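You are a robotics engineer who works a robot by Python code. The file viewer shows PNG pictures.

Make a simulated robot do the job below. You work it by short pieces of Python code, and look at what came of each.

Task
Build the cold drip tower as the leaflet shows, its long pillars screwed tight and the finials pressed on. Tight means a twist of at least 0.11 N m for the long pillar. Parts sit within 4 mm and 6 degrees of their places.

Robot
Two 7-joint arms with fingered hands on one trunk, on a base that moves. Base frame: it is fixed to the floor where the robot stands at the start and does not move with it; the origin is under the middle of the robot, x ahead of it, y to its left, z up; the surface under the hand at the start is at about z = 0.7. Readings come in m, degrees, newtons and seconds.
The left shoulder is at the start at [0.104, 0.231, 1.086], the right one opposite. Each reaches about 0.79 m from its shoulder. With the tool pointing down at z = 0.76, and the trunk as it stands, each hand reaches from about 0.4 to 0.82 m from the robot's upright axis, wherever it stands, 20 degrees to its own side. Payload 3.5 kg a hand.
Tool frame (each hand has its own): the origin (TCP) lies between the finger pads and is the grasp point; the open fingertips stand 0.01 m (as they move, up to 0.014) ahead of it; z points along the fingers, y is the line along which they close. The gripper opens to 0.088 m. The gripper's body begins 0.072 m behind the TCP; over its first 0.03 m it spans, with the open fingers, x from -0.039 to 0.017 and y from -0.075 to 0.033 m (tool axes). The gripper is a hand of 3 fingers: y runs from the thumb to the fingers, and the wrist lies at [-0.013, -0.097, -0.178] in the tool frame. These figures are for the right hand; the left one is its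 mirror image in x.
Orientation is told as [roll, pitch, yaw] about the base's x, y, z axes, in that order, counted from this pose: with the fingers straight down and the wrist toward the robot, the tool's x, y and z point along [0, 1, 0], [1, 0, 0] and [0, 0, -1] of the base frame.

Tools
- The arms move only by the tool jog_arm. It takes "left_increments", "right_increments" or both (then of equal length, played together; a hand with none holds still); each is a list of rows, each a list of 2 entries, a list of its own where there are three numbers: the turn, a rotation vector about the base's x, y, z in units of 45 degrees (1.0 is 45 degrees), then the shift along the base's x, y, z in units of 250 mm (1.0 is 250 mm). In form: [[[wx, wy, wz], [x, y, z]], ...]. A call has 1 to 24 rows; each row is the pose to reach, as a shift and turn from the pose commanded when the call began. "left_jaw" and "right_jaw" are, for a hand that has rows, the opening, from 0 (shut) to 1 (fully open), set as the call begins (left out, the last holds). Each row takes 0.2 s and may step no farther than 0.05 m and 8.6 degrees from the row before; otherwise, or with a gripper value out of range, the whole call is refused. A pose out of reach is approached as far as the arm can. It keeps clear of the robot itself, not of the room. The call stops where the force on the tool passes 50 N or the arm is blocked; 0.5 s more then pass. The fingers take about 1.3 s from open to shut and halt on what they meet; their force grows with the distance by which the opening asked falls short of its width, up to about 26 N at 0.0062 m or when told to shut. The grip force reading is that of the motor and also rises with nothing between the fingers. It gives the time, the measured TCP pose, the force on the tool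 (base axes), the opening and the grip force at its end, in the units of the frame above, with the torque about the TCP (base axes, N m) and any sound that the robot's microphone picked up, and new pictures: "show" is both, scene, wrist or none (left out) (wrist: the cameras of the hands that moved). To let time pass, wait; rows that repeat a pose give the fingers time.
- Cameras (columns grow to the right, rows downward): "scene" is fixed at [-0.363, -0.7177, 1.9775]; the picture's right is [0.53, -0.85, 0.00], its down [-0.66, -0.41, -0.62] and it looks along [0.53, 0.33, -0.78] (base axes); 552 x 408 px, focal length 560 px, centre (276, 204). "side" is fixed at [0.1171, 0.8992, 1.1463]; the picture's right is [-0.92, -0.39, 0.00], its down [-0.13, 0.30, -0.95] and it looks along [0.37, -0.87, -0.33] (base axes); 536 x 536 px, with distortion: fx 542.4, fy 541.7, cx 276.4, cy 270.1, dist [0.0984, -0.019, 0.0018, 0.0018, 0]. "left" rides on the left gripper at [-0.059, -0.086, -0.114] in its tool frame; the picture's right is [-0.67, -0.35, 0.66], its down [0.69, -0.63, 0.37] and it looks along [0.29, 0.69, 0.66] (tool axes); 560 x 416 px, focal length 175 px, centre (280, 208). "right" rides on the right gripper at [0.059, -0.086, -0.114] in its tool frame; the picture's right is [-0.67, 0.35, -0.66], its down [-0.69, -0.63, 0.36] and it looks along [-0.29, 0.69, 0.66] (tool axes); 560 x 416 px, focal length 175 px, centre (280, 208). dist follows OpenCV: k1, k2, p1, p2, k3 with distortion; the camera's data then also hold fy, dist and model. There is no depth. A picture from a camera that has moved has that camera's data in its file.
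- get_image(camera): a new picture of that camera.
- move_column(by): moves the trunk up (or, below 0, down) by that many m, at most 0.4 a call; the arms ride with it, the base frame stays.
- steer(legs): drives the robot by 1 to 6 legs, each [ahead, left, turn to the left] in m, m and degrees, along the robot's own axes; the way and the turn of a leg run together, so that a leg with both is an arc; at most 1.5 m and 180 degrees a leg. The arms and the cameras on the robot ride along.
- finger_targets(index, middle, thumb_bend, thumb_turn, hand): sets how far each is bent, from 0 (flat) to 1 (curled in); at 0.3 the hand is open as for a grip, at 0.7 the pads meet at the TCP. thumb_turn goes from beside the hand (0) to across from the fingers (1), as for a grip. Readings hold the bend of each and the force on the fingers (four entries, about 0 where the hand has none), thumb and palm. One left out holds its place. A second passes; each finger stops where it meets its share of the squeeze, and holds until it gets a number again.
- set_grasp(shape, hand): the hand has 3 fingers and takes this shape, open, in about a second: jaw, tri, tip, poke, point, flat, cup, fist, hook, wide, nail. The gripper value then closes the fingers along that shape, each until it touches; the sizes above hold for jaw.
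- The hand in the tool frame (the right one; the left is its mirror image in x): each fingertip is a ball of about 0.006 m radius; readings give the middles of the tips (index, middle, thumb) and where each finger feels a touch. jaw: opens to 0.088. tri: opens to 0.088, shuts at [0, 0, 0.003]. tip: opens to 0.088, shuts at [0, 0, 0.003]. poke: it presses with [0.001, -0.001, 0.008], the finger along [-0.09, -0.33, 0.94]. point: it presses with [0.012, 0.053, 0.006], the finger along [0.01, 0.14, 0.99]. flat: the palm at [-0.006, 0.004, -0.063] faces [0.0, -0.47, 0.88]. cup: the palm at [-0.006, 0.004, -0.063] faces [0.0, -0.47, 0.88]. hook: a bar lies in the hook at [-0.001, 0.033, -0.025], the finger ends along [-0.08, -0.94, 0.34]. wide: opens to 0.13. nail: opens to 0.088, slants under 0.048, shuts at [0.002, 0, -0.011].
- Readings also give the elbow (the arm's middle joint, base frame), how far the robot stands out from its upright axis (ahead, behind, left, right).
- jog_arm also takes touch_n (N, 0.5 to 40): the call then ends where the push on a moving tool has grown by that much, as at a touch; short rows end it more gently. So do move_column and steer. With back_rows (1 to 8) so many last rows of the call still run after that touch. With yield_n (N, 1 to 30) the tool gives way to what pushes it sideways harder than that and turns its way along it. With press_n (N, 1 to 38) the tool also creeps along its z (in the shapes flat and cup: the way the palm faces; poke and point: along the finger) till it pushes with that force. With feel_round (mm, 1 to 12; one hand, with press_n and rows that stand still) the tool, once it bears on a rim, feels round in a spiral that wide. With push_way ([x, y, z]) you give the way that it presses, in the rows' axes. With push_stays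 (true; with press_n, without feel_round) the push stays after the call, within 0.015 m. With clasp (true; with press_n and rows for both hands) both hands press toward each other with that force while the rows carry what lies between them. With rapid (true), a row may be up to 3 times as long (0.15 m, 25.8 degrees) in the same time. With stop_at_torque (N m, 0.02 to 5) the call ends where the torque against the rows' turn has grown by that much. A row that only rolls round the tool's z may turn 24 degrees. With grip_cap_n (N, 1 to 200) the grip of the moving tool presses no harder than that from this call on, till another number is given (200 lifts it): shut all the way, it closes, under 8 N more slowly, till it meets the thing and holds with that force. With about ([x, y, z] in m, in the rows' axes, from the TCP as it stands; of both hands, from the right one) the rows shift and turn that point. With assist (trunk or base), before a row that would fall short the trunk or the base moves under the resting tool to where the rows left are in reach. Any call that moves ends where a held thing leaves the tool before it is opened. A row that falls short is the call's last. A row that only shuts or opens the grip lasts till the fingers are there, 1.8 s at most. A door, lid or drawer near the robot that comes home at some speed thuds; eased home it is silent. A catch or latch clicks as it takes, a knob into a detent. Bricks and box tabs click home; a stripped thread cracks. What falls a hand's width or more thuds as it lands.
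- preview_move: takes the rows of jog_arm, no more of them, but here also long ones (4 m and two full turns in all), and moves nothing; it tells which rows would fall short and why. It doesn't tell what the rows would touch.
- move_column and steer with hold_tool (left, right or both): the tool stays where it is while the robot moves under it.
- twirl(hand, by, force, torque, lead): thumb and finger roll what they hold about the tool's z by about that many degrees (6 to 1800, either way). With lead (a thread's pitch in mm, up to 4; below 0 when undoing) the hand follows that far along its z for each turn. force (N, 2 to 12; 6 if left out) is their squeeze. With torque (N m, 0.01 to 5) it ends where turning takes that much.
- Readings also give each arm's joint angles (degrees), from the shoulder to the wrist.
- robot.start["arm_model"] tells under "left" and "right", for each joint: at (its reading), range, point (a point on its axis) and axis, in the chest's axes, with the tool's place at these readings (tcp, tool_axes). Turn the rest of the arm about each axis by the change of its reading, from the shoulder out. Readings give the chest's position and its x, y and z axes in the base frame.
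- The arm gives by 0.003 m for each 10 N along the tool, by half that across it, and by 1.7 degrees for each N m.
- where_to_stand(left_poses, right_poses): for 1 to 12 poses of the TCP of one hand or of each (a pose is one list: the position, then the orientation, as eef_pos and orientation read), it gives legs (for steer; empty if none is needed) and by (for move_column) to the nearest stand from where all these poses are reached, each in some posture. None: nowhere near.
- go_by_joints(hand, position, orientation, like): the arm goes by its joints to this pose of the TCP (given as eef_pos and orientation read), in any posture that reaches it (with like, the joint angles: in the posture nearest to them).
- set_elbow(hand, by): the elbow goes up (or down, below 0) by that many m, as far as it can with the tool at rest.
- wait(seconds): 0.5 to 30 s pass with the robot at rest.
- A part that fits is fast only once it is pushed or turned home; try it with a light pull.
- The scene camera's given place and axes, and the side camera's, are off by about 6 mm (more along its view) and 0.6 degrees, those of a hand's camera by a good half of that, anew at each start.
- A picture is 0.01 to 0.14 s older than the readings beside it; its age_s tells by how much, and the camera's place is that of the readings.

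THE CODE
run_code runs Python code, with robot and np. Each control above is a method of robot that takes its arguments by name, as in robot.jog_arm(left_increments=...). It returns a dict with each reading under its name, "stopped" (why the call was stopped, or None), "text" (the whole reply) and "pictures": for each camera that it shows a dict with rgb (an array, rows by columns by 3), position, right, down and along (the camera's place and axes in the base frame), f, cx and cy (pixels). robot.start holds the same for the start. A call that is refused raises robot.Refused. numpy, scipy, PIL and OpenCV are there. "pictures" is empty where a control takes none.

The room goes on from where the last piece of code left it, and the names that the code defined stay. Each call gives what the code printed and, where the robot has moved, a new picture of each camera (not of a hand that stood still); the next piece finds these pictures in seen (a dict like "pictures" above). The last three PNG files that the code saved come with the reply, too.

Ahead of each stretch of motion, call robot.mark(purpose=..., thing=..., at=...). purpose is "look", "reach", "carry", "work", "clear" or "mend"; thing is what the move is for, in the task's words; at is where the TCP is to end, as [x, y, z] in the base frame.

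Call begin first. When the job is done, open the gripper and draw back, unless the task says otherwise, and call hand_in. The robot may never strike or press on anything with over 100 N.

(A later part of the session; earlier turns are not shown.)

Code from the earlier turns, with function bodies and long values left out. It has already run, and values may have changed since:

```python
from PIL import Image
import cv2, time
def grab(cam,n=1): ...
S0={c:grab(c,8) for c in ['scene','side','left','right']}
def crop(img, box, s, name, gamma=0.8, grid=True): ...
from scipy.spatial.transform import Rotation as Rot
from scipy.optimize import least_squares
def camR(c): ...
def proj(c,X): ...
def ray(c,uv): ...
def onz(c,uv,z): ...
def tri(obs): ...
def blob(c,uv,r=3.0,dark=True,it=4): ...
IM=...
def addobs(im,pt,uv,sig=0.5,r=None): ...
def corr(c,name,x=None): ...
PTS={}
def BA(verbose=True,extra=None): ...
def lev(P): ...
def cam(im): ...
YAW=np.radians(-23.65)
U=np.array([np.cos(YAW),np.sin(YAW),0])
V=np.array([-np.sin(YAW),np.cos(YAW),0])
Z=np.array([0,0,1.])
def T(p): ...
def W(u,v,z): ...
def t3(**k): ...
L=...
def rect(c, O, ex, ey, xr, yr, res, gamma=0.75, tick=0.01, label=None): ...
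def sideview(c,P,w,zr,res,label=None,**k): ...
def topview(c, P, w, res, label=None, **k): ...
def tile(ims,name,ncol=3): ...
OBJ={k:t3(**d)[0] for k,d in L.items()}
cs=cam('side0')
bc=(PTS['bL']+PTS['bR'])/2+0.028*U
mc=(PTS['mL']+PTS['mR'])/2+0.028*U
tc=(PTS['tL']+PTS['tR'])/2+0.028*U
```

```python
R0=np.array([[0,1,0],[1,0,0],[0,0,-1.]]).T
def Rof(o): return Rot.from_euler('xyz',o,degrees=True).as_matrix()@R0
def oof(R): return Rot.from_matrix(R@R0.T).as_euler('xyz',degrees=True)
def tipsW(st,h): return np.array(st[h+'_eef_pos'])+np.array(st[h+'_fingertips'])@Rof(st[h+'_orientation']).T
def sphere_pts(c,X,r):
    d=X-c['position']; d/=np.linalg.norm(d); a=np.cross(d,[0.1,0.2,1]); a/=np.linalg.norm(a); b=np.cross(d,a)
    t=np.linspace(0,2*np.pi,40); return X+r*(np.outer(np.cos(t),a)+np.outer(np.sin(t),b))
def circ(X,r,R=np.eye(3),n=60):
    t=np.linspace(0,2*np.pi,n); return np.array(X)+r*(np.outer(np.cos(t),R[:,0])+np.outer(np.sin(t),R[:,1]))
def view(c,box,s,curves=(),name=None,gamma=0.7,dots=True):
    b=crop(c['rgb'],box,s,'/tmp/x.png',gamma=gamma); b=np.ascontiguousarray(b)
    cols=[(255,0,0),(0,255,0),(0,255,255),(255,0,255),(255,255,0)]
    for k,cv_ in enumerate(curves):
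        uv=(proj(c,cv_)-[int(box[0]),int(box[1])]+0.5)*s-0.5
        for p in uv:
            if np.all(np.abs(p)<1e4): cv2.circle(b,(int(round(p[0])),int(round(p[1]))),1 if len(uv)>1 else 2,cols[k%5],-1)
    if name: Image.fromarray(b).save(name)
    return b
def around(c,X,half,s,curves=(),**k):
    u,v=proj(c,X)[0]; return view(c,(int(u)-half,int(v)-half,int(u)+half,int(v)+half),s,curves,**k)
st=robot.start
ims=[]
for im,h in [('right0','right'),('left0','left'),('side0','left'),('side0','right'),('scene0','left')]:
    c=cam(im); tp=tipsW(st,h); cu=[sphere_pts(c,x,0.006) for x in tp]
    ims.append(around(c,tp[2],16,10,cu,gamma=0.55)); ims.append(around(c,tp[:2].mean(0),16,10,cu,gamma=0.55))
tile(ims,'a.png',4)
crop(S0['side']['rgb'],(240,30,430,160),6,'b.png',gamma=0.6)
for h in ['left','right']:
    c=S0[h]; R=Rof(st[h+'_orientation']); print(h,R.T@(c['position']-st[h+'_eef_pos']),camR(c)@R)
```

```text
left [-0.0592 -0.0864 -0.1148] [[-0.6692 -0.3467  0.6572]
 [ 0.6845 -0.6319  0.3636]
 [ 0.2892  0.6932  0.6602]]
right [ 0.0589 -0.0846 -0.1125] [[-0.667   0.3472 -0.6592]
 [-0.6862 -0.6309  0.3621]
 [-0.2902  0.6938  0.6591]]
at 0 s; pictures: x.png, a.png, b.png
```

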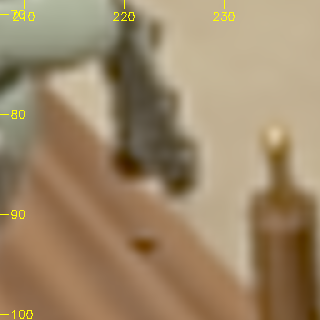

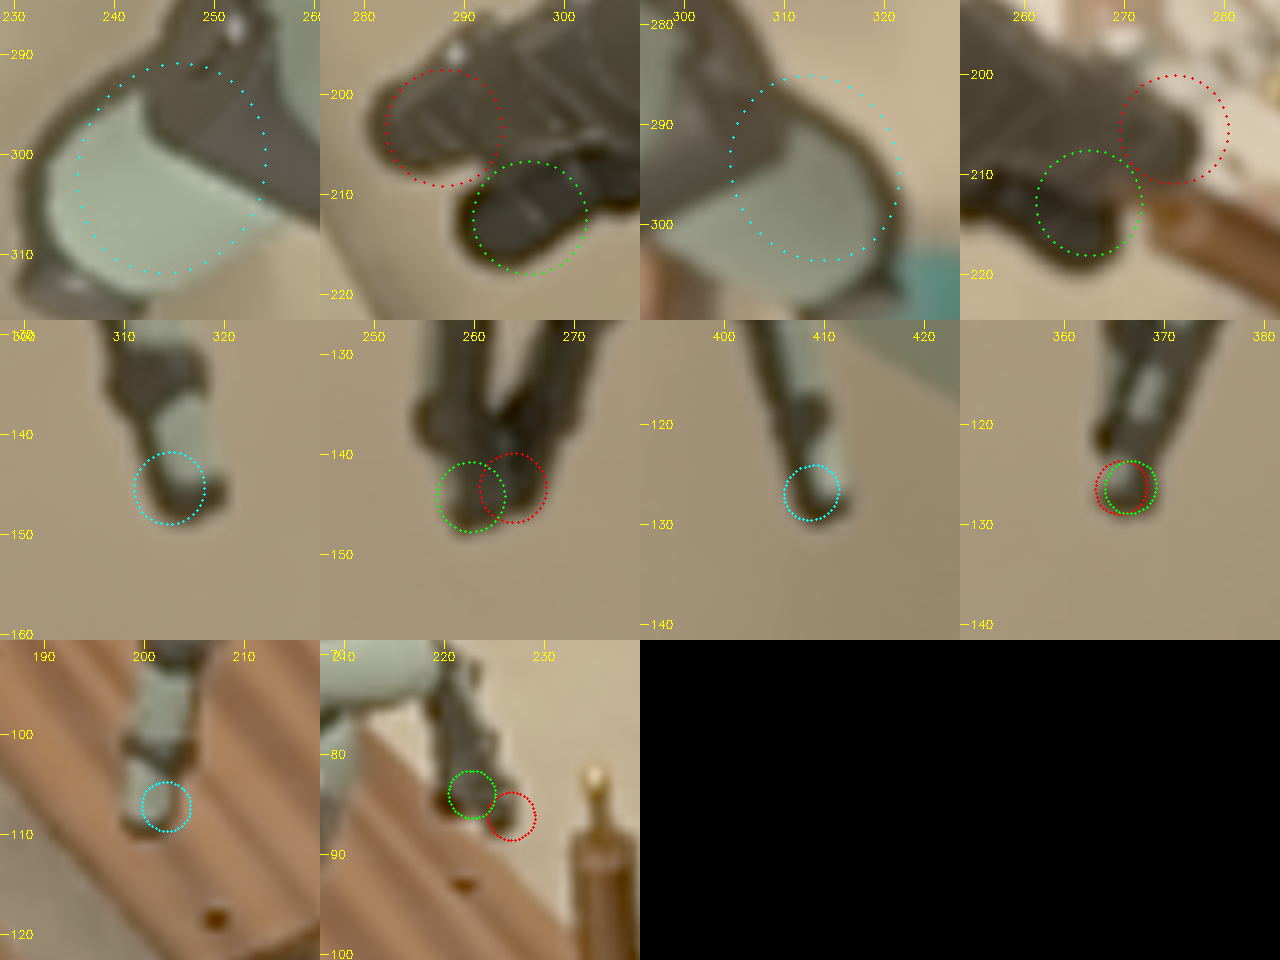

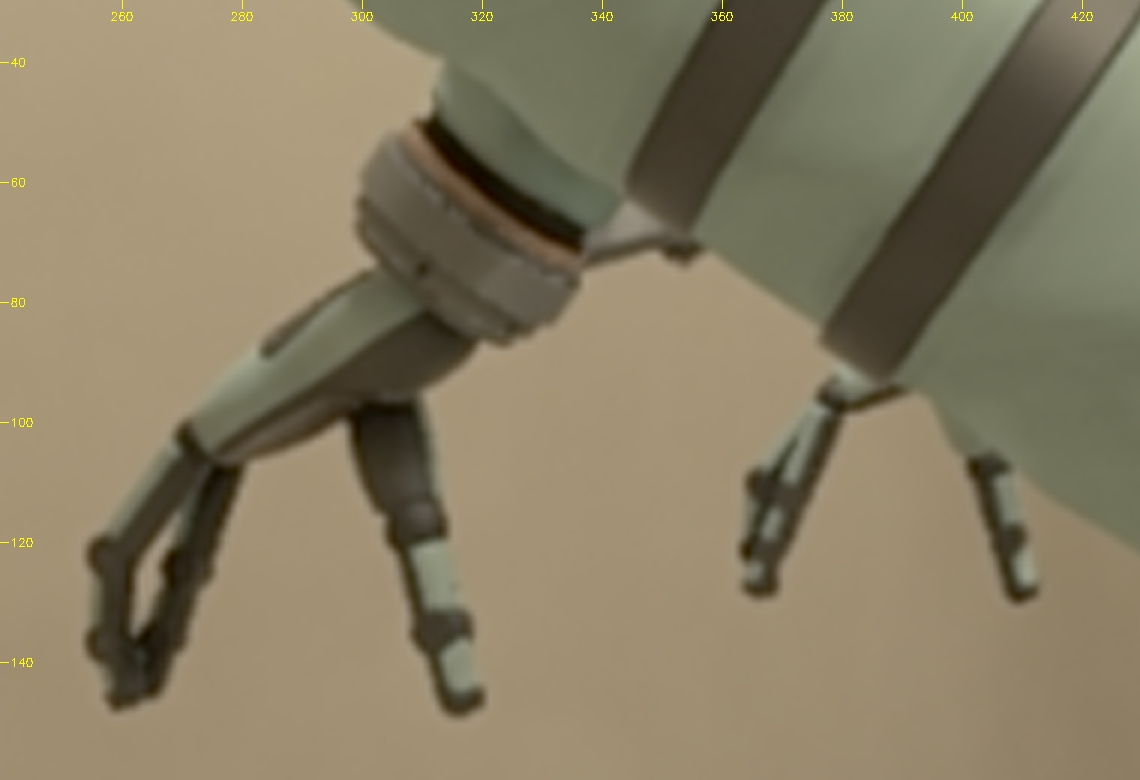

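```python
import inspect
def crop(img, box, s, name, gamma=0.8, grid=True, _old=crop):
    a=np.asarray(img).astype(float)
    x0,y0,x1,y1=[int(v) for v in box]
    a=(np.clip(a/255,0,1)**gamma*255)
    M=np.array([[s,0,s*(-x0+0.5)-0.5],[0,s,s*(-y0+0.5)-0.5]],float)
    b=cv2.warpAffine(a.astype(np.float32),M,(int((x1-x0)*s),int((y1-y0)*s)),flags=cv2.INTER_CUBIC)
    b=np.clip(b,0,255).astype(np.uint8)
    if grid:
        st=10 if (x1-x0)<=160 else (20 if (x1-x0)<330 else 50)
        for x in range((x0//st+1)*st,x1,st):
            X=int(round((x-x0+0.5)*s-0.5)); cv2.line(b,(X,0),(X,8),(255,255,0),1); cv2.putText(b,str(x),(X-12,20),0,0.38,(255,255,0),1)
        for y in range((y0//st+1)*st,y1,st):
            Y=int(round((y-y0+0.5)*s-0.5)); cv2.line(b,(0,Y),(8,Y),(255,255,0),1); cv2.putText(b,str(y),(10,Y+4),0,0.38,(255,255,0),1)
    if name and not name.startswith('/tmp'): Image.fromarray(b).save(name)
    return b
ST=robot.start
def prev(h,poses,st=None):
    st=st or ST
    p0=np.array(st[h+'_eef_pos']); Rr=Rof(st[h+'_orientation'])
    rows=[[list(Rot.from_matrix(Rof(o)@Rr.T).as_rotvec(degrees=True)/45),list((np.array(p)-p0)/0.25)] for p,o in poses]
    r=robot.preview_move(**{h+'_increments':rows}); return r
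y0=-23.65
K={'mat':(W(0.4,-0.096,0.707),[0,0,y0]),'basec':(W(0.705,-0.174,0.737),[0,0,y0]),'carafe':(W(0.44,0.079,0.78),[0,0,0]),'teal':(W(0.375,0.329,0.712),[0,0,20]),
'long1':(W(0.576,0.323,0.88),[0,0,10]),'long1up':(W(0.576,0.323,0.96),[0,0,10]),'back':(W(0.777,-0.174,0.89),[0,0,y0]),'backup':(W(0.777,-0.174,0.97),[0,0,y0]),
'mid':(W(0.388,0.498,0.73),[0,0,y0]),'top':(W(0.567,0.498,0.73),[0,0,y0]),'midp':(W(0.726,-0.174,0.95),[0,0,y0]),'topp':(W(0.726,-0.174,1.05),[0,0,y0]),
'jar':(W(0.3425,-0.372,0.76),[0,0,y0]),'white':(W(0.78,-0.465,0.712),[0,0,-45]),'finB':(W(0.777,-0.174,1.07),[0,0,y0]),'lid':(W(0.705,-0.174,1.22),[0,0,y0])}
for k,v in K.items():
    print(k,v[0].round(3)); 
    for h in ['right','left']:
        print('   ',h,prev(h,[v])['text'][:400].replace('\n',' | '))
```

```text
1]]
teal [0.475 0.151 0.712]
    right right hand would fall short: row 1 (row 1: joint 1, 2 at its end (1 is at the shoulder); short by 0.324 m and 10.0 degrees; another posture of the arm reaches the last pose; with assist the robot looks for a place from which the rows are in reach) | right fingertips at the last pose, as now bent (base frame): [[0.519, 0.172, 0.711], [0.525, 0.16, 0.71], [0.428, 0.134, 0.712]]
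    left every row is in reach | left fingertips at the last pose, as now bent (base frame): [[0.521, 0.164, 0.712], [0.518, 0.178, 0.711], [0.427, 0.135, 0.713]]
long1 [0.657 0.065 0.88 ]
    right right hand would fall short: row 1 (row 1: the arm would meet the other arm; short by 0.124 m and 2.0 degrees; the last pose is in reach with the trunk moved by -0.1 m; with assist the robot looks for a place from which the rows are in reach) | right fingertips at the last pose, as now bent (base frame): [[0.704, 0.078, 0.879], [0.707, 0.065, 0.878], [0.607, 0.056, 0.88]]
    left every row is in reach | left fingertips at the last pose, as now bent (base frame): [[0.705, 0.07, 0.88], [0.703, 0.084, 0.879], [0.606, 0.057, 0.881]]
long1up [0.657 0.065 0.96 ]
    right right hand would fall short: row 1 (row 1: the arm would meet the other arm; short by 0.099 m and 2.0 degrees; the last pose is in reach with the trunk moved by -0.05 m; with assist the robot looks for a place from which the rows are in reach) | right fingertips at the last pose, as now bent (base frame): [[0.704, 0.078, 0.959], [0.707, 0.065, 0.958], [0.607, 0.056, 0.96]]
    left every row is in reach | left fingertips at the last pose, as now bent (base frame): [[0.705, 0.07, 0.96], [0.703, 0.084, 0.959], [0.606, 0.057, 0.961]]
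back [ 0.642 -0.471  0.89 ]
    right every row is in reach | right fingertips at the last pose, as now bent (base frame): [[0.688, -0.486, 0.889], [0.683, -0.499, 0.888], [0.595, -0.451, 0.89]]
    left left hand would fall short: row 1 (row 1: the arm would meet the robot's body; short by 0.282 m and 13.0 degrees; no clear posture reaches the last pose from here; it does with the base 0.212 m ahead and -0.212 to the left; with assist the robot looks for a place from which the rows are in reach) | left fingertips at the last pose, as now bent (base frame): [[0.683, -0.494, 0.89], [0.69, -0.482, 0.8
backup [ 0.642 -0.471  0.97 ]
    right every row is in reach | right fingertips at the last pose, as now bent (base frame): [[0.688, -0.486, 0.969], [0.683, -0.499, 0.968], [0.595, -0.451, 0.97]]
    left left hand would fall short: row 1 (row 1: the arm would meet the robot's body; short by 0.282 m and 13.0 degrees; no clear posture reaches the last pose from here; it does with the base 0.212 m ahead and -0.212 to the left; with assist the robot looks for a place from which the rows are in reach) | left fingertips at the last pose, as now bent (base frame): [[0.683, -0.494, 0.97], [0.69, -0.482, 0.9
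mid [0.555 0.301 0.73 ]
    right right hand would fall short: row 1 (row 1: the arm would meet the other arm; short by 0.38 m and 11.0 degrees; no clear posture reaches the last pose from here; it does with the base 0.141 m ahead and 0.141 to the left; with assist the robot looks for a place from which the rows are in reach) | right fingertips at the last pose, as now bent (base frame): [[0.601, 0.285, 0.729], [0.597, 0.272, 0.728]
    left every row is in reach | left fingertips at the last pose, as now bent (base frame): [[0.596, 0.278, 0.73], [0.603, 0.29, 0.729], [0.508, 0.322, 0.731]]
top [0.719 0.229 0.73 ]
    right right hand would fall short: row 1 (row 1: the arm would meet the other arm; short by 0.345 m and 11.0 degrees; no clear posture reaches the last pose from here; it does with the base 0.141 m ahead and 0.141 to the left; with assist the robot looks for a place from which the rows are in reach) | right fingertips at the last pose, as now bent (base frame): [[0.765, 0.214, 0.729], [0.761, 0.2, 0.728],
    left every row is in reach | left fingertips at the last pose, as now bent (base frame): [[0.76, 0.206, 0.73], [0.767, 0.218, 0.729], [0.672, 0.25, 0.731]]
midp [ 0.595 -0.451  0.95 ]
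    right every row is in reach | right fingertips at the last pose, as now bent (base frame): [[0.641, -0.466, 0.949], [0.637, -0.479, 0.948], [0.549, -0.43, 0.95]]
    left left hand would fall short: row 1 (row 1: the arm would meet the robot's body; short by 0.235 m and 11.0 degrees; no clear posture reaches the last pose from here; it does with the base 0.0 m ahead and -0.3 to the left; with assist the robot looks for a place from which the rows are in reach) | left fingertips at the last pose, as now bent (base frame): [[0.636, -0.474, 0.95], [0.643, -0.461, 0.949]
topp [ 0.595 -0.451  1.05 ]
    right every row is in reach | right fingertips at the last pose, as now bent (base frame): [[0.641, -0.466, 1.049], [0.637, -0.479, 1.048], [0.549, -0.43, 1.05]]
    left left hand would fall short: row 1 (row 1: the arm would meet the robot's body; short by 0.257 m and 13.0 degrees; no clear posture reaches the last pose from here; it does with the base 0.0 m ahead and -0.3 to the left; with assist the robot looks for a place from which the rows are in reach) | left fingertips at the last pose, as now bent (base frame): [[0.636, -0.474, 1.05], [0.643, -0.461, 1.049]
jar [ 0.165 -0.478  0.76 ]
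    right right hand would fall short: row 1 (row 1: joint 2, 4 at its end (1 is at the shoulder); short by 0.28 m and 19.0 degrees; another posture of the arm reaches the last pose; with assist the robot looks for a place from which the rows are in reach) | right fingertips at the last pose, as now bent (base frame): [[0.211, -0.493, 0.759], [0.206, -0.506, 0.758], [0.118, -0.458, 0.76]]
    left left hand would fall short: row 1 (row 1: the arm would meet the robot's body; short by 0.328 m and 12.0 degrees; no clear posture reaches the last pose from here; it does with the base -0.212 m ahead and -0.212 to the left; with assist the robot looks for a place from which the rows are in reach) | left fingertips at the last pose, as now bent (base frame): [[0.206, -0.501, 0.76], [0.212, -0.489, 0
white [ 0.528 -0.739  0.712]
    right every row is in reach | right fingertips at the last pose, as now bent (base frame): [[0.565, -0.77, 0.711], [0.556, -0.78, 0.71], [0.492, -0.703, 0.712]]
    left left hand would fall short: row 1 (row 1: the arm would meet the robot's body; short by 0.533 m and 30.0 degrees; no clear posture reaches the last pose from here; it does with the base 0.0 m ahead and -0.6 to the left; with assist the robot looks for a place from which the rows are in reach) | left fingertips at the last pose, as now bent (base frame): [[0.557, -0.776, 0.712], [0.568, -0.767, 0.711
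finB [ 0.642 -0.471  1.07 ]
    right every row is in reach | right fingertips at the last pose, as now bent (base frame): [[0.688, -0.486, 1.069], [0.683, -0.499, 1.068], [0.595, -0.451, 1.07]]
    left left hand would fall short: row 1 (row 1: the arm would meet the robot's body; short by 0.292 m and 14.0 degrees; no clear posture reaches the last pose from here; it does with the base 0.212 m ahead and -0.212 to the left and the trunk moved by 0.15; with assist the robot looks for a place from which the rows are in reach) | left fingertips at the last pose, as now bent (base frame): [[0.683, -0.49
lid [ 0.576 -0.442  1.22 ]
    right every row is in reach | right fingertips at the last pose, as now bent (base frame): [[0.622, -0.457, 1.219], [0.617, -0.47, 1.218], [0.529, -0.422, 1.22]]
    left left hand would fall short: row 1 (row 1: the arm would meet the robot's body; short by 0.276 m and 14.0 degrees; no clear posture reaches the last pose from here; it does with the base 0.212 m ahead and -0.212 to the left; with assist the robot looks for a place from which the rows are in reach) | left fingertips at the last pose, as now bent (base frame): [[0.617, -0.465, 1.22], [0.624, -0.453, 1.
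at 0 s; pictures: scene, side
```

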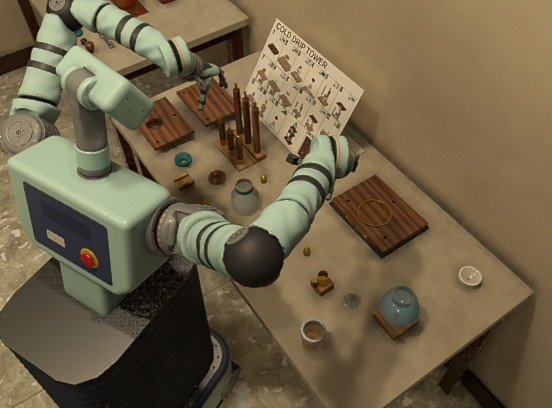

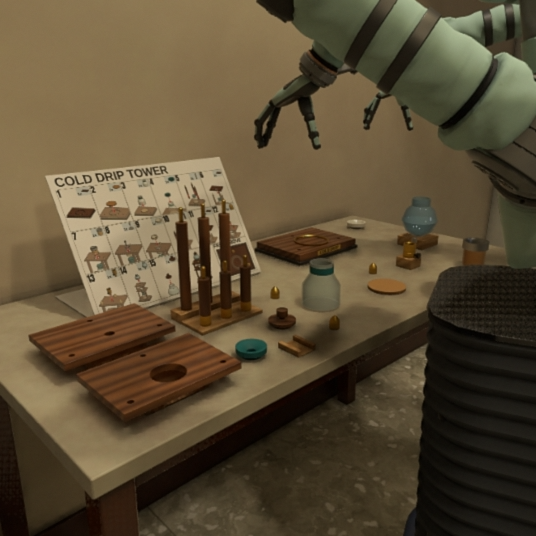

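```python
AM=robot.start['arm_model']
def fk(h,q,st=None,full=False):
    st=st or ST; m=AM[h]
    R=np.eye(3); t=np.zeros(3); pts=[]; axs=[]
    for i in range(7):
        a=np.array(m['axis'][i]); a=a/np.linalg.norm(a); p=np.array(m['point'][i])
        pts.append(R@p+t); axs.append(R@a)
        Ri=Rot.from_rotvec(a*np.radians(q[i]-m['at'][i])).as_matrix()
        t=R@(p-Ri@p)+t; R=R@Ri
    C=np.array(st['chest axes']).T; c=np.array(st['chest position'])
    P=c+C@(R@np.array(m['tcp'])+t); RR=C@R@np.array(m['tool_axes']).T
    if full: return P,RR,np.array(pts)@C.T+c,np.array(axs)@C.T
    return P,RR
def ik(h,p,Rt,q0,st=None,w=0.002):
    lo,hi=np.array(AM[h]['range']).T; q0=np.clip(q0,lo+0.5,hi-0.5)
    def f(q):
        P,R=fk(h,q,st)
        return np.r_[(P-p)*100,Rot.from_matrix(R@Rt.T).as_rotvec()*20,w*np.radians(q-q0)]
    r=least_squares(f,q0,bounds=(lo,hi)); return r.x,np.linalg.norm(r.fun[:6])
def margin(h,q):
    lo,hi=np.array(AM[h]['range']).T; return np.minimum(q-lo,hi-q).min()
def allik(h,p,o,st=None,n=25,seed=0):
    rng=np.random.default_rng(seed); lo,hi=np.array(AM[h]['range']).T; out=[]
    for i in range(n):
        q,e=ik(h,np.array(p),Rof(o),lo+(hi-lo)*rng.uniform(0.15,0.85,7),st)
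        if e<0.05: out.append((q,margin(h,q),fk(h,q,st,True)[2][3]))
    return sorted(out,key=lambda a:-a[1])
print(fk('right',ST['right_joint angles'],full=True)); print(fk('left',ST['left_joint angles'],full=True)[2])
for k in ['mat','basec','carafe']:
    print(k, prev('right',[K[k]])['text'][:300])
    for q,m,e in allik('right',*K[k],n=14): print('   ',q.round(0),round(m),e.round(2))
```

```text
(array([ 0.3828, -0.4076,  1.0417]), array([[ 0.0004,  1.    ,  0.0032],
       [ 1.    , -0.0004, -0.0001],
       [-0.0001,  0.0032, -1.    ]]), array([[ 0.0816, -0.1732,  1.0587],
       [ 0.1008, -0.2376,  1.064 ],
       [ 0.0634, -0.2957,  1.1222],
       [ 0.0025, -0.441 ,  1.2651],
       [ 0.0981, -0.4484,  1.2632],
       [ 0.2853, -0.4202,  1.2192],
       [ 0.3186, -0.4203,  1.1753]]), array([[ 0.0715, -0.9554,  0.2867],
       [-0.6762, -0.2578, -0.6901],
       [-0.4135, -0.6425,  0.6451],
       [ 0.0677,  0.6849,  0.7254],
       [ 0.9632,  0.1448, -0.2266],
       [ 0.5958, -0.7837, -0.1756],
       [ 0.6043, -0.0002, -0.7967]]))
[[0.0816 0.1728 1.0587]
 [0.1035 0.2303 1.0863]
 [0.1745 0.2575 1.135 ]
 [0.3497 0.2938 1.2501]
 [0.3737 0.2009 1.2503]
 [0.3725 0.009  1.219 ]
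 [0.4057 0.0091 1.1751]]
mat right hand would fall short: row 1 (row 1: joint 2, 4 at its end (1 is at the shoulder); short by 0.288 m and 19.0 degrees; the last pose is in reach with the trunk moved by 0.05 m; with assist the robot looks for a place from which the rows are in reach)
right fingertips at the last pose, as now be
    [-15. -23.  -1. 144.   6. -90.  27.] 0 [-0.02 -0.12  0.8 ]
    [-15. -23.  -1. 144.   6. -90.  27.] 0 [-0.02 -0.12  0.8 ]
    [-15. -16.  -3. 144.   7. -93.  35.] 0 [-0.03 -0.15  0.79]
    [-15. -16.  -3. 144.   7. -93.  35.] 0 [-0.03 -0.15  0.79]
    [-15. -16.  -3. 144.   7. -93.  35.] 0 [-0.03 -0.15  0.79]
basec every row is in reach
right fingertips at the last pose, as now bent (base frame): [[0.622, -0.457, 0.736], [0.617, -0.47, 0.735], [0.529, -0.422, 0.737]]
    [ 44.  75. -44.  92.  61. -63.  81.] 52 [ 0.22 -0.51  0.99]
    [ 47.  77. -49.  92.  61. -61.  83.] 52 [ 0.22 -0.51  1.  ]
    [ 65.  82. -76.  93.  60. -52.  90.] 51 [ 0.25 -0.5   1.05]
    [  88.   82. -107.   93.   57.  -42.  100.] 40 [ 0.27 -0.49  1.09]
    [ 46.   4.  47.  92.  20. -97.  15.] 27 [ 0.27 -0.25  0.81]
    [ 52.  -1.  56.  93.  13. -94.   6.] 22 [ 0.29 -0.22  0.83]
    [  86.   82. -105.   93. -145.   43. -103.] 19 [ 0.27 -0.49  1.09]
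    [  73.   83.  -88.   93. -146.   48. -112.] 18 [ 0.25 -0.5   1.07]
    [  55.   80.  -62.   93. -149.   56. -124.] 15 [ 0.23 -0.51  1.03]
    [105.   4. 133.  92. 122.  56.  87.] 14 [ 0.4  -0.17  1.05]
    [108.   8. 138.  92. -31. -52. -70.] 9 [ 0.4  -0.18  1.06]
    [  33.   63.  -21.   92. -164.   75. -150.] 0 [ 0.21 -0.49  0.93]
carafe right hand would fall short: row 1 (row 1: joint 2, 4 at its end (1 is at the shoulder); short by 0.247 m and 1.0 degrees; another posture of the arm reaches the last pose; with assist the robot looks for a place from which the rows are in reach)
right fingertips at the last pose, as now bent (base 
    [  39.   31.  -39.  132.   60. -135.  108.] 12 [ 0.25 -0.35  0.82]
    [  60.   48.  -62.  133.   66. -120.  126.] 11 [ 0.32 -0.4   0.93]
    [  61.   49.  -63.  133.   67. -119.  127.] 11 [ 0.32 -0.4   0.93]
    [  89.   54.  -93.  134.   65. -100.  140.] 10 [ 0.37 -0.39  1.05]
    [  15.  -23.  -12.  131.   11. -117.   36.] 0 [ 0.11 -0.11  0.78]
    [  15.  -23.  -12.  131.   11. -117.   36.] 0 [ 0.11 -0.11  0.78]
    [  59.   48.  -61.  133.  164.  121. -137.] 0 [ 0.31 -0.4   0.93]
    [ 125.   40. -132.  133. -164.   72.  -58.] 0 [ 0.38 -0.28  1.19]
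    [ 125.   40. -132.  133. -164.   72.  -58.] 0 [ 0.38 -0.28  1.19]
    [ 125.   40. -132.  133. -164.   72.  -58.] 0 [ 0.38 -0.28  1.19]
at 0 s; pictures: scene, side
```

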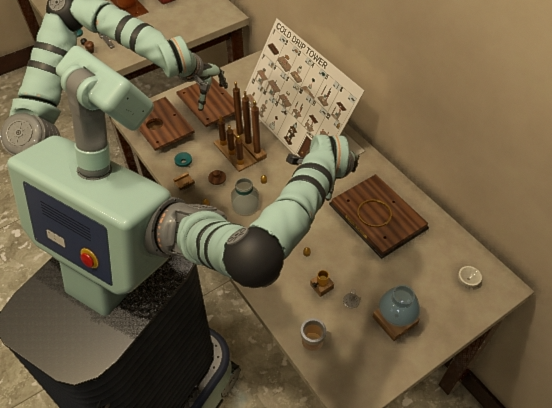

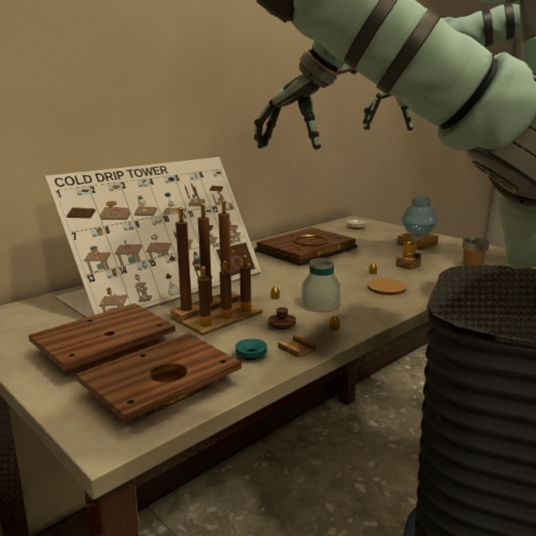

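```python
def shifted(dv,du=0,dz=0,st=None):
    s=dict(st or ST); s['chest position']=np.array(s['chest position'])+dv*V+du*U+dz*Z; return s
def best(h,p,o,st,q0s=([65,70,-70,100,60,-70,95],[90,60,-95,120,70,-80,120],[50,100,-50,120,100,-60,50])):
    b=(-99,None)
    lo,hi=np.array(AM[h]['range']).T
    for q0 in q0s:
        q,e=ik(h,np.array(p),Rof(o),np.array(q0,float),st,w=0.02)
        if e<0.1 and margin(h,q)>b[0]: b=(margin(h,q),q)
    return b
items={'mat':(0.4,-0.096,0.707),'ring':(0.705,-0.174,0.737),'carafe':(0.44,0.079,0.78),'teal':(0.375,0.329,0.712),'long1':(0.576,0.323,0.88),'back':(0.777,-0.174,0.89),'bR':(0.675,-0.252,0.89),
'mid':(0.425,0.498,0.733),'top':(0.596,0.498,0.733),'topp':(0.755,-0.174,1.05),'jar':(0.3425,-0.372,0.76),'white':(0.78,-0.465,0.712),'disp':(0.49,-0.339,0.745),'fin2':(0.347,0.1455,0.712),'lid':(0.705,-0.174,1.2)}
yaws=[-60,-24,0,30,60,90]
t=time.time()
for dv in [0,0.15]:
    s=shifted(dv); print('dv',dv,yaws)
    for k,v in items.items():
        print(f'{k:8s}',[int(best('right',W(*v),[0,0,y],s,q0s=([65,70,-70,100,60,-70,95],))[0]) for y in yaws])
print(time.time()-t)
```

```text
dv 0 [-60, -24, 0, 30, 60, 90]
mat      [6, 0, -99, 1, 9, 19]
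ring     [41, 51, 55, 57, 43, -99]
carafe   [1, 0, 10, 10, 17, 29]
teal     [-99, 15, 24, 33, 38, 34]
long1    [-99, 30, 39, 45, 41, -99]
back     [58, 65, 64, 48, -99, -99]
bR       [38, 37, 38, 46, 26, 6]
mid      [-99, -99, -99, -99, -99, -99]
top      [-99, -99, -99, -99, -99, -99]
topp     [44, 62, 52, 39, -99, -99]
jar      [-99, 0, -99, 9, 18, 0]
white    [19, -99, -99, -99, -99, -99]
disp     [9, 14, 8, 28, 33, 39]
fin2     [0, 18, 21, 17, 19, 28]
lid      [24, 40, 40, 28, -99, -99]
dv 0.15 [-60, -24, 0, 30, 60, 90]
mat      [-99, 0, 2, 10, 19, 5]
ring     [57, 53, 60, 48, -99, -99]
carafe   [-99, -99, -99, 0, 8, 20]
teal     [0, 0, 29, 25, 28, 38]
long1    [3, 36, 44, 45, 55, 43]
back     [59, 55, 51, 15, -99, -99]
bR       [34, 56, 61, 41, 21, -99]
mid      [-99, 15, 25, 34, 37, 29]
top      [-99, -99, -99, 21, -99, -99]
topp     [55, 50, 42, 13, -99, -99]
jar      [0, -99, 0, 12, 31, 31]
white    [-99, -99, -99, -99, -99, -99]
disp     [23, 4, 28, 34, 41, 45]
fin2     [13, 2, 0, 0, 2, 10]
lid      [27, 42, 39, -99, -99, -99]
95.03296422958374
at 0 s; pictures: none, as the robot has not moved
```

```python
crop(S0['scene']['rgb'],(0,120,300,408),4,'a.png',gamma=0.6)
crop(S0['side']['rgb'],(300,100,536,536),2.5,'b.png',gamma=0.6)
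r=robot.where_to_stand(right_poses=[[*W(0.425,0.498,0.733),0,0,y0],[*W(0.763,-0.174,0.95),0,0,y0]]); print(r['text'])
r=robot.where_to_stand(right_poses=[[*W(0.596,0.498,0.733),0,0,y0],[*W(0.755,-0.174,1.05),0,0,y0]]); print(r['text'])
r=robot.where_to_stand(right_poses=[[*W(0.375,0.329,0.712),0,0,40],[*W(0.576,0.323,0.88),0,0,30],[*W(0.777,-0.174,0.89),0,0,0]]); print(r['text'])
```

```text
legs: [[0.075, 0.15, 0.0], [0.0, 0.0, 15.0]]
by: 0.0
legs: [[0.075, 0.0, 0.0], [0.0, 0.0, 30.0]]
by: -0.1
legs: [[0.0, 0.0, 15.0]]
by: 0.0
at 0 s; pictures: scene, side, a.png, b.png
```

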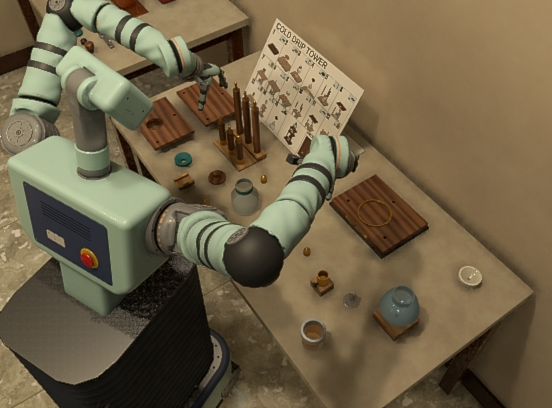

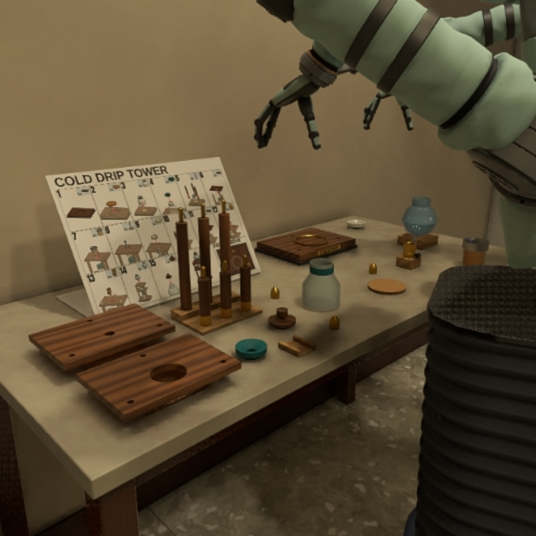

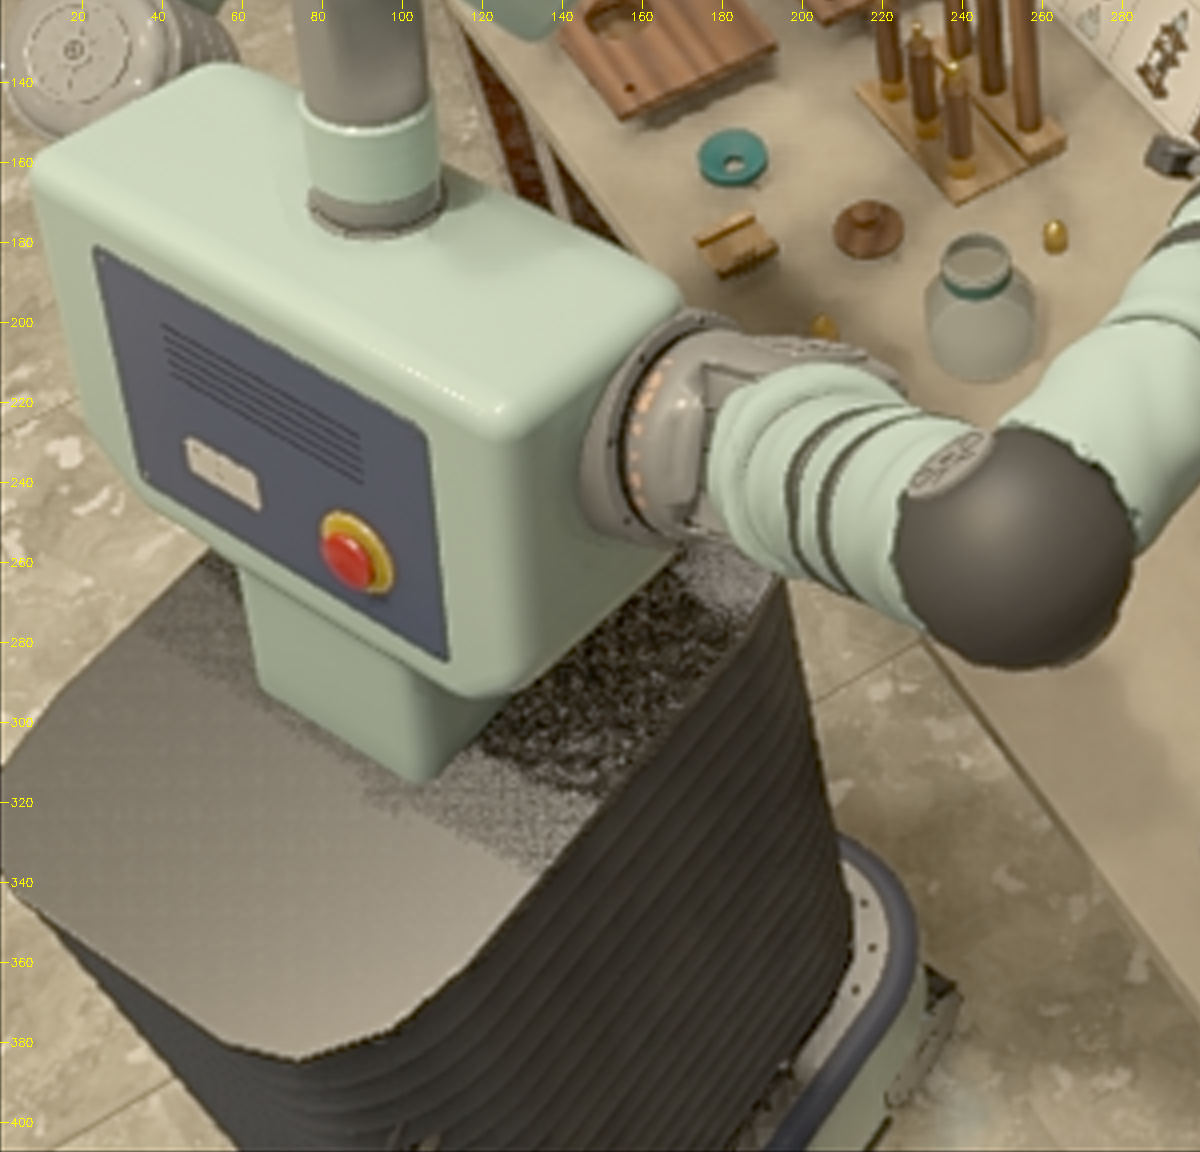

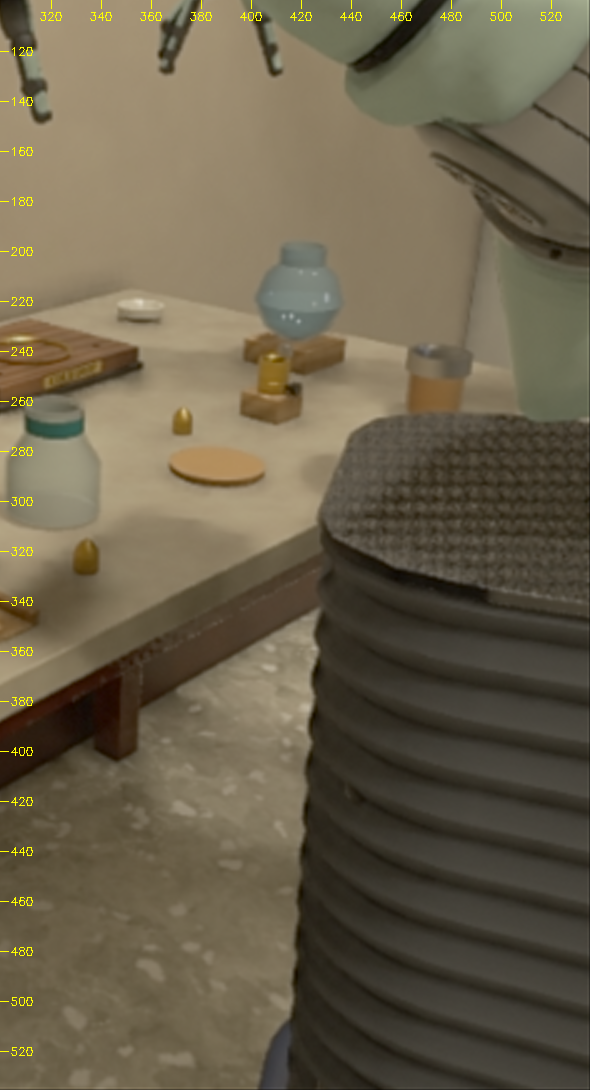

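```python
from scipy.spatial.transform import Slerp
CMD={h:(np.array(ST[h+'_eef_pos']),Rof(ST[h+'_orientation'])) for h in ['left','right']}
LOG=[]
def asR(o): 
    o=np.asarray(o,float)
    if o.shape==(3,3): return o
    if o.shape==(): return Rof([0,0,float(o)])
    return Rof(o)
def dense(start,wps,blend=0.04):
    # wps: list of (p,o[,blend]); returns positions, rotations, densely, corners rounded
    Ps=[np.array(start[0])]+[np.array(w[0],float) for w in wps]; Rs=[start[1]]+[asR(w[1]) for w in wps]
    bl=[0]+[(w[2] if len(w)>2 else blend) for w in wps]
    sl=Slerp(np.arange(len(Rs)),Rot.from_matrix(np.array(Rs)))
    def at(s): i=min(int(s),len(Ps)-2); return Ps[i]+(s-i)*(Ps[i+1]-Ps[i])
    Ln=[max(np.linalg.norm(Ps[i+1]-Ps[i]),1e-6) for i in range(len(Ps)-1)]
    out=[];ss=[];s0=0
    for i in range(1,len(Ps)):
        if i<len(Ps)-1:
            a=min(bl[i]/Ln[i-1],0.5 if i>1 else 0.9); b=min(bl[i]/Ln[i],0.5 if i<len(Ps)-2 else 0.9)
        else: a=b=0
        for s in np.linspace(s0,i-a,40): out.append(at(s)); ss.append(s)
        if a>0:
            for t in np.linspace(0,1,30)[1:]:
                out.append((1-t)**2*at(i-a)+2*t*(1-t)*Ps[i]+t*t*at(i+b)); ss.append((1-t)**2*(i-a)+2*t*(1-t)*i+t*t*(i+b))
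        s0=i+b
    return np.array(out),sl(np.clip(ss,0,len(Ps)-1))
def cost(P,R,v,w):
    d=np.maximum(np.linalg.norm(np.diff(P,axis=0),axis=1)/v,np.degrees((R[1:]*R[:-1].inv()).magnitude())/w)
    return np.r_[0,np.cumsum(d+1e-9)]
def sample(P,R,c,n,ramp):
    k=np.arange(n)+0.5; sp=np.minimum(1,np.minimum(k,n-k)/ramp) if ramp>0 else np.ones(n)
    f=np.cumsum(sp)/sp.sum()*c[-1]
    idx=np.interp(f,c,np.arange(len(c)))
    sl=Slerp(np.arange(len(c)),R)
    return [(np.array([np.interp(i,np.arange(len(c)),P[:,j]) for j in range(3)]),sl(min(i,len(c)-1)).as_matrix()) for i in idx]
def mkrows(h,poses):
    p0,Rr=CMD[h]
    return [[[float(x) for x in Rot.from_matrix(R@Rr.T).as_rotvec(degrees=True)/45],[float(x) for x in (p-p0)/0.25]] for p,R in poses]
def plan(paths,v=0.042,w=7.5,blend=0.04,ramp=2.0,nmin=1,hold=0):
    D={h:dense(CMD[h],wp,blend) for h,wp in paths.items()}
    Cc={h:cost(*D[h],v,w) for h in D}
    tot=max(c[-1] for c in Cc.values())
    n=max(nmin,int(np.ceil(tot+ramp*min(1,tot))))
    if n>24-hold:
        n=24-hold; ramp=max(0,min(ramp,n-tot/1.14))
    return {h:(lambda s:s+[s[-1]]*hold)(sample(*D[h],Cc[h],n,ramp)) for h in D}
def pv(paths,**k):
    pl=plan(paths,**k); r=robot.preview_move(**{h+'_increments':mkrows(h,pl[h]) for h in pl}); print(len(list(pl.values())[0]),'rows:',r['text'][:900]); return r
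def show(r,hs=('right',)):
    print('t',r.get('time'),'stopped:',r['stopped'])
    for h in hs:
        print(h,'pos',r[h+'_eef_pos'],'T',T(np.array(r[h+'_eef_pos'])),'ori',r[h+'_orientation'],'| cmd',CMD[h][0],oof(CMD[h][1]).round(1))
        print('  F',r[h+'_wrist_force'],'M',r[h+'_moment'],'open',r[h+'_opening'],'grip',r[h+'_gripper_force'],'ff',r[h+'_finger forces'],'bend',r[h+'_bend'])
        print('  tips',r[h+'_fingertips'],'q',r[h+'_joint angles'],'elbow',r[h+'_elbow'])
    known=('time','left_','right_','trunk travel','robot x','stands out','chest ')
    for l in r['text'].split('\n'):
        if not l.startswith(known) or 'touch' in l or 'mean' in l: print('  >',l)
def upd(r):
    global ST
    ST=r; LOG.append(r); return r
def resync(h='right'):
    CMD[h]=(np.array(ST[h+'_eef_pos']),Rof(ST[h+'_orientation']))
def go(paths,jaw=None,v=0.042,w=7.5,blend=0.04,ramp=2.0,nmin=1,hold=0,check=True,quiet=False,**kw):
    if not isinstance(paths,dict): paths={'right':paths}
    pl=plan(paths,v=v,w=w,blend=blend,ramp=ramp,nmin=nmin,hold=hold)
    a={h+'_increments':mkrows(h,pl[h]) for h in pl}
    if check:
        t=robot.preview_move(**a)['text']
        if 'fall short' in t: raise RuntimeError(t)
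    if jaw is not None: a['right_jaw']=float(jaw)
    r=upd(robot.jog_arm(**a,**kw))
    for h in pl:
        CMD[h]=pl[h][-1]
        if r['stopped'] or 'press_n' in kw or 'yield_n' in kw: resync(h)
    if not quiet: show(r,tuple(pl))
    return r
matp=W(0.4005,-0.0958,0.70)
pR=[([0.42,-0.37,0.93],35,0.08),(matp+[0,0,0.075],72)]
pL=[([0.36,0.36,1.0],10,0.12),([0.2,0.45,0.8],20,0.12),([0.14,0.44,0.6],20)]
pv({'right':pR,'left':pL})
pv({'right':pR+[(matp+[0,0,0.008],72)]})
```

```text
23 rows: left hand would fall short: row 8, 9, 10, 11, 12, 13, 14, 15, 16, 17, 18, 19, 20, 21, 22, 23 (row 8: joint 4 at its end (1 is at the shoulder); short by 0.036 m and 1.0 degrees; another posture of the arm reaches the last pose; with assist the robot looks for a place from which the rows are in reach)
left fingertips at the last pose, as now bent (base frame): [[0.186, 0.453, 0.6], [0.182, 0.467, 0.599], [0.091, 0.424, 0.601]]
right fingertips at the last pose, as now bent (base frame): [[0.338, -0.2, 0.774], [0.352, -0.204, 0.773], [0.312, -0.296, 0.775]]
14 rows: every row is in reach
right fingertips at the last pose, as now bent (base frame): [[0.338, -0.2, 0.707], [0.352, -0.204, 0.706], [0.312, -0.296, 0.708]]
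at 0 s; pictures: scene, side
```

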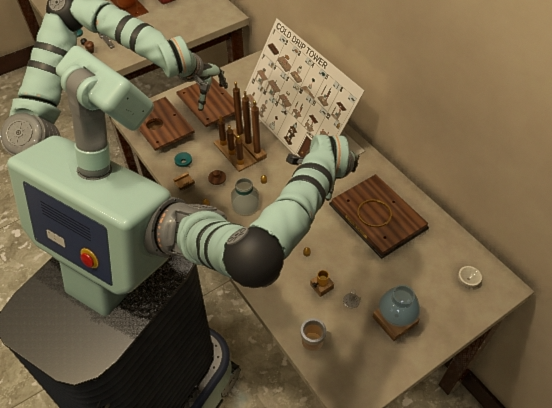

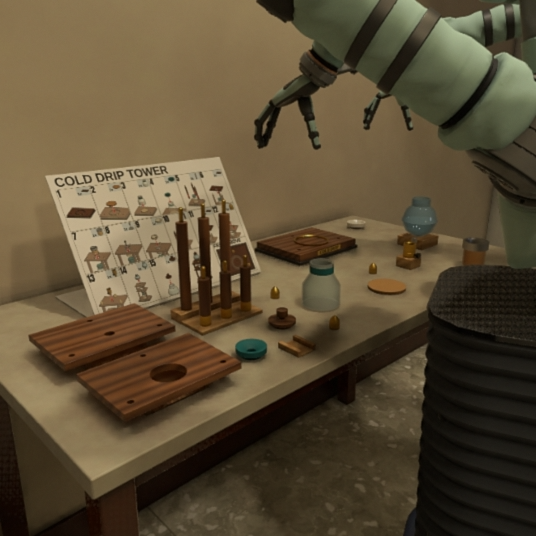

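```python
def rodr(a,t):
    Kx=np.array([[0,-a[2],a[1]],[a[2],0,-a[0]],[-a[1],a[0],0]]); return np.eye(3)+np.sin(t)*Kx+(1-np.cos(t))*Kx@Kx
AMn={h:dict(ax=np.array(AM[h]['axis'])/np.linalg.norm(AM[h]['axis'],axis=1)[:,None],pt=np.array(AM[h]['point']),at=np.array(AM[h]['at']),tcp=np.array(AM[h]['tcp']),ta=np.array(AM[h]['tool_axes']).T,rg=np.array(AM[h]['range'])) for h in AM}
def fk(h,q,st=None,full=False):
    st=st or ST; m=AMn[h]; R=np.array(st['chest axes']).T; t=np.array(st['chest position'],float); pts=[];axs=[]
    for i in range(7):
        a=m['ax'][i];p=m['pt'][i]; pts.append(R@p+t); axs.append(R@a)
        Ri=rodr(a,np.radians(q[i]-m['at'][i])); t=R@(p-Ri@p)+t; R=R@Ri
    P=R@m['tcp']+t; RR=R@m['ta']
    return (P,RR,np.array(pts),np.array(axs)) if full else (P,RR)
def dls(h,p,Rt,q,st=None,it=30):
    q=np.array(q,float); lo,hi=AMn[h]['rg'].T
    for i in range(it):
        P,R,pts,axs=fk(h,q,st,True); E=Rt@R.T
        e=np.r_[p-P,0.3*cv2.Rodrigues(E)[0].ravel()]
        if np.linalg.norm(e)<3e-4: break
        J=np.vstack([np.cross(axs,P-pts).T,0.3*axs.T]); e2=e*min(1,0.05/np.linalg.norm(e))
        dq=J.T@np.linalg.solve(J@J.T+1e-4*np.eye(6),e2)
        fr=~(((q<=lo)&(dq<0))|((q>=hi)&(dq>0)))
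        if not fr.all(): J=J*fr; dq=J.T@np.linalg.solve(J@J.T+1e-4*np.eye(6),e2)
        q=np.clip(q+np.degrees(dq),lo,hi)
    return q,np.linalg.norm(e)
def sim(h,poses,q=None,st=None,pr=True):
    q=np.array(ST[h+'_joint angles']) if q is None else q
    for k,(p,R) in enumerate(poses):
        q,e=dls(h,p,R,q,st)
        if pr and (k%3==0 or k==len(poses)-1): print(k,p.round(2),q.round(0),round(e,4),'elbow',fk(h,q,st,True)[2][3].round(2))
    return q
pL=[([0.45,0.36,0.98],0,0.15),([0.25,0.52,0.78],0,0.12),([0.15,0.45,0.62],0)]
pv({'right':pR,'left':pL})
pl=plan({'right':pR,'left':pL}); sim('left',pl['left']); sim('right',pl['right'])
```

```text
23 rows: every row is in reach
left fingertips at the last pose, as now bent (base frame): [[0.197, 0.446, 0.62], [0.198, 0.46, 0.619], [0.098, 0.451, 0.621]]
right fingertips at the last pose, as now bent (base frame): [[0.338, -0.2, 0.774], [0.352, -0.204, 0.773], [0.312, -0.296, 0.775]]
0 [0.47 0.01 1.04] [132.  49. -85. 114. 114. -99. 126.] 0.0002 elbow [0.35 0.3  1.25]
3 [0.47 0.12 1.02] [125.  70. -84. 129. 109. -96. 118.] 0.0 elbow [0.31 0.41 1.22]
6 [0.46 0.24 1.  ] [114.  96. -81. 136. 103. -86.  96.] 0.0 elbow [0.21 0.5  1.18]
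9 [0.43 0.35 0.96] [105. 119. -86. 138.  96. -66.  68.] 0.0 elbow [0.09 0.52 1.17]
12 [0.36 0.43 0.89] [  98.  137. -102.  138.   87.  -43.   42.] 0.0 elbow [0.   0.5  1.16]
15 [0.29 0.48 0.81] [  94.  145. -123.  133.   82.  -21.   15.] 0.0001 elbow [-0.04  0.48  1.16]
18 [0.21 0.49 0.72] [  98.  147. -147.  127.   72.   -4.    1.] 0.0179 elbow [-0.06  0.48  1.14]
21 [0.16 0.45 0.63] [  89.  147. -147.  131.   44.   -2.   26.] 0.1097 elbow [-0.06  0.47  1.17]
22 [0.15 0.45 0.62] [  88.  147. -147.  131.   42.   -2.   28.] 0.1184 elbow [-0.06  0.47  1.17]
0 [ 0.39 -0.41  1.04] [ 60. 146. -46. 129. 135. -46.  25.] 0.0001 elbow [ 0.01 -0.45  1.26]
3 [ 0.4  -0.4   1.01] [ 63. 139. -51. 130. 133. -44.  16.] 0.0 elbow [ 0.02 -0.47  1.24]
6 [ 0.4  -0.38  0.97] [ 65. 133. -57. 130. 131. -42.   5.] 0.0 elbow [ 0.05 -0.49  1.22]
9 [ 0.41 -0.37  0.94] [ 66. 127. -63. 130. 131. -39.  -7.] 0.0 elbow [ 0.07 -0.5   1.21]
12 [ 0.4  -0.34  0.9 ] [ 67. 122. -68. 131. 130. -36. -18.] 0.0 elbow [ 0.09 -0.51  1.19]
15 [ 0.38 -0.31  0.86] [ 64. 118. -72. 135. 125. -31. -26.] 0.0 elbow [ 0.11 -0.52  1.17]
18 [ 0.35 -0.28  0.82] [ 61. 111. -74. 138. 115. -27. -29.] 0.0 elbow [ 0.13 -0.53  1.15]
21 [ 0.33 -0.25  0.78] [ 57. 103. -77. 139. 101. -26. -26.] 0.0 elbow [ 0.16 -0.53  1.12]
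22 [ 0.33 -0.25  0.77] [ 57. 102. -77. 139. 100. -26. -26.] 0.0001 elbow [ 0.16 -0.53  1.12]
at 0 s; pictures: scene, side
```

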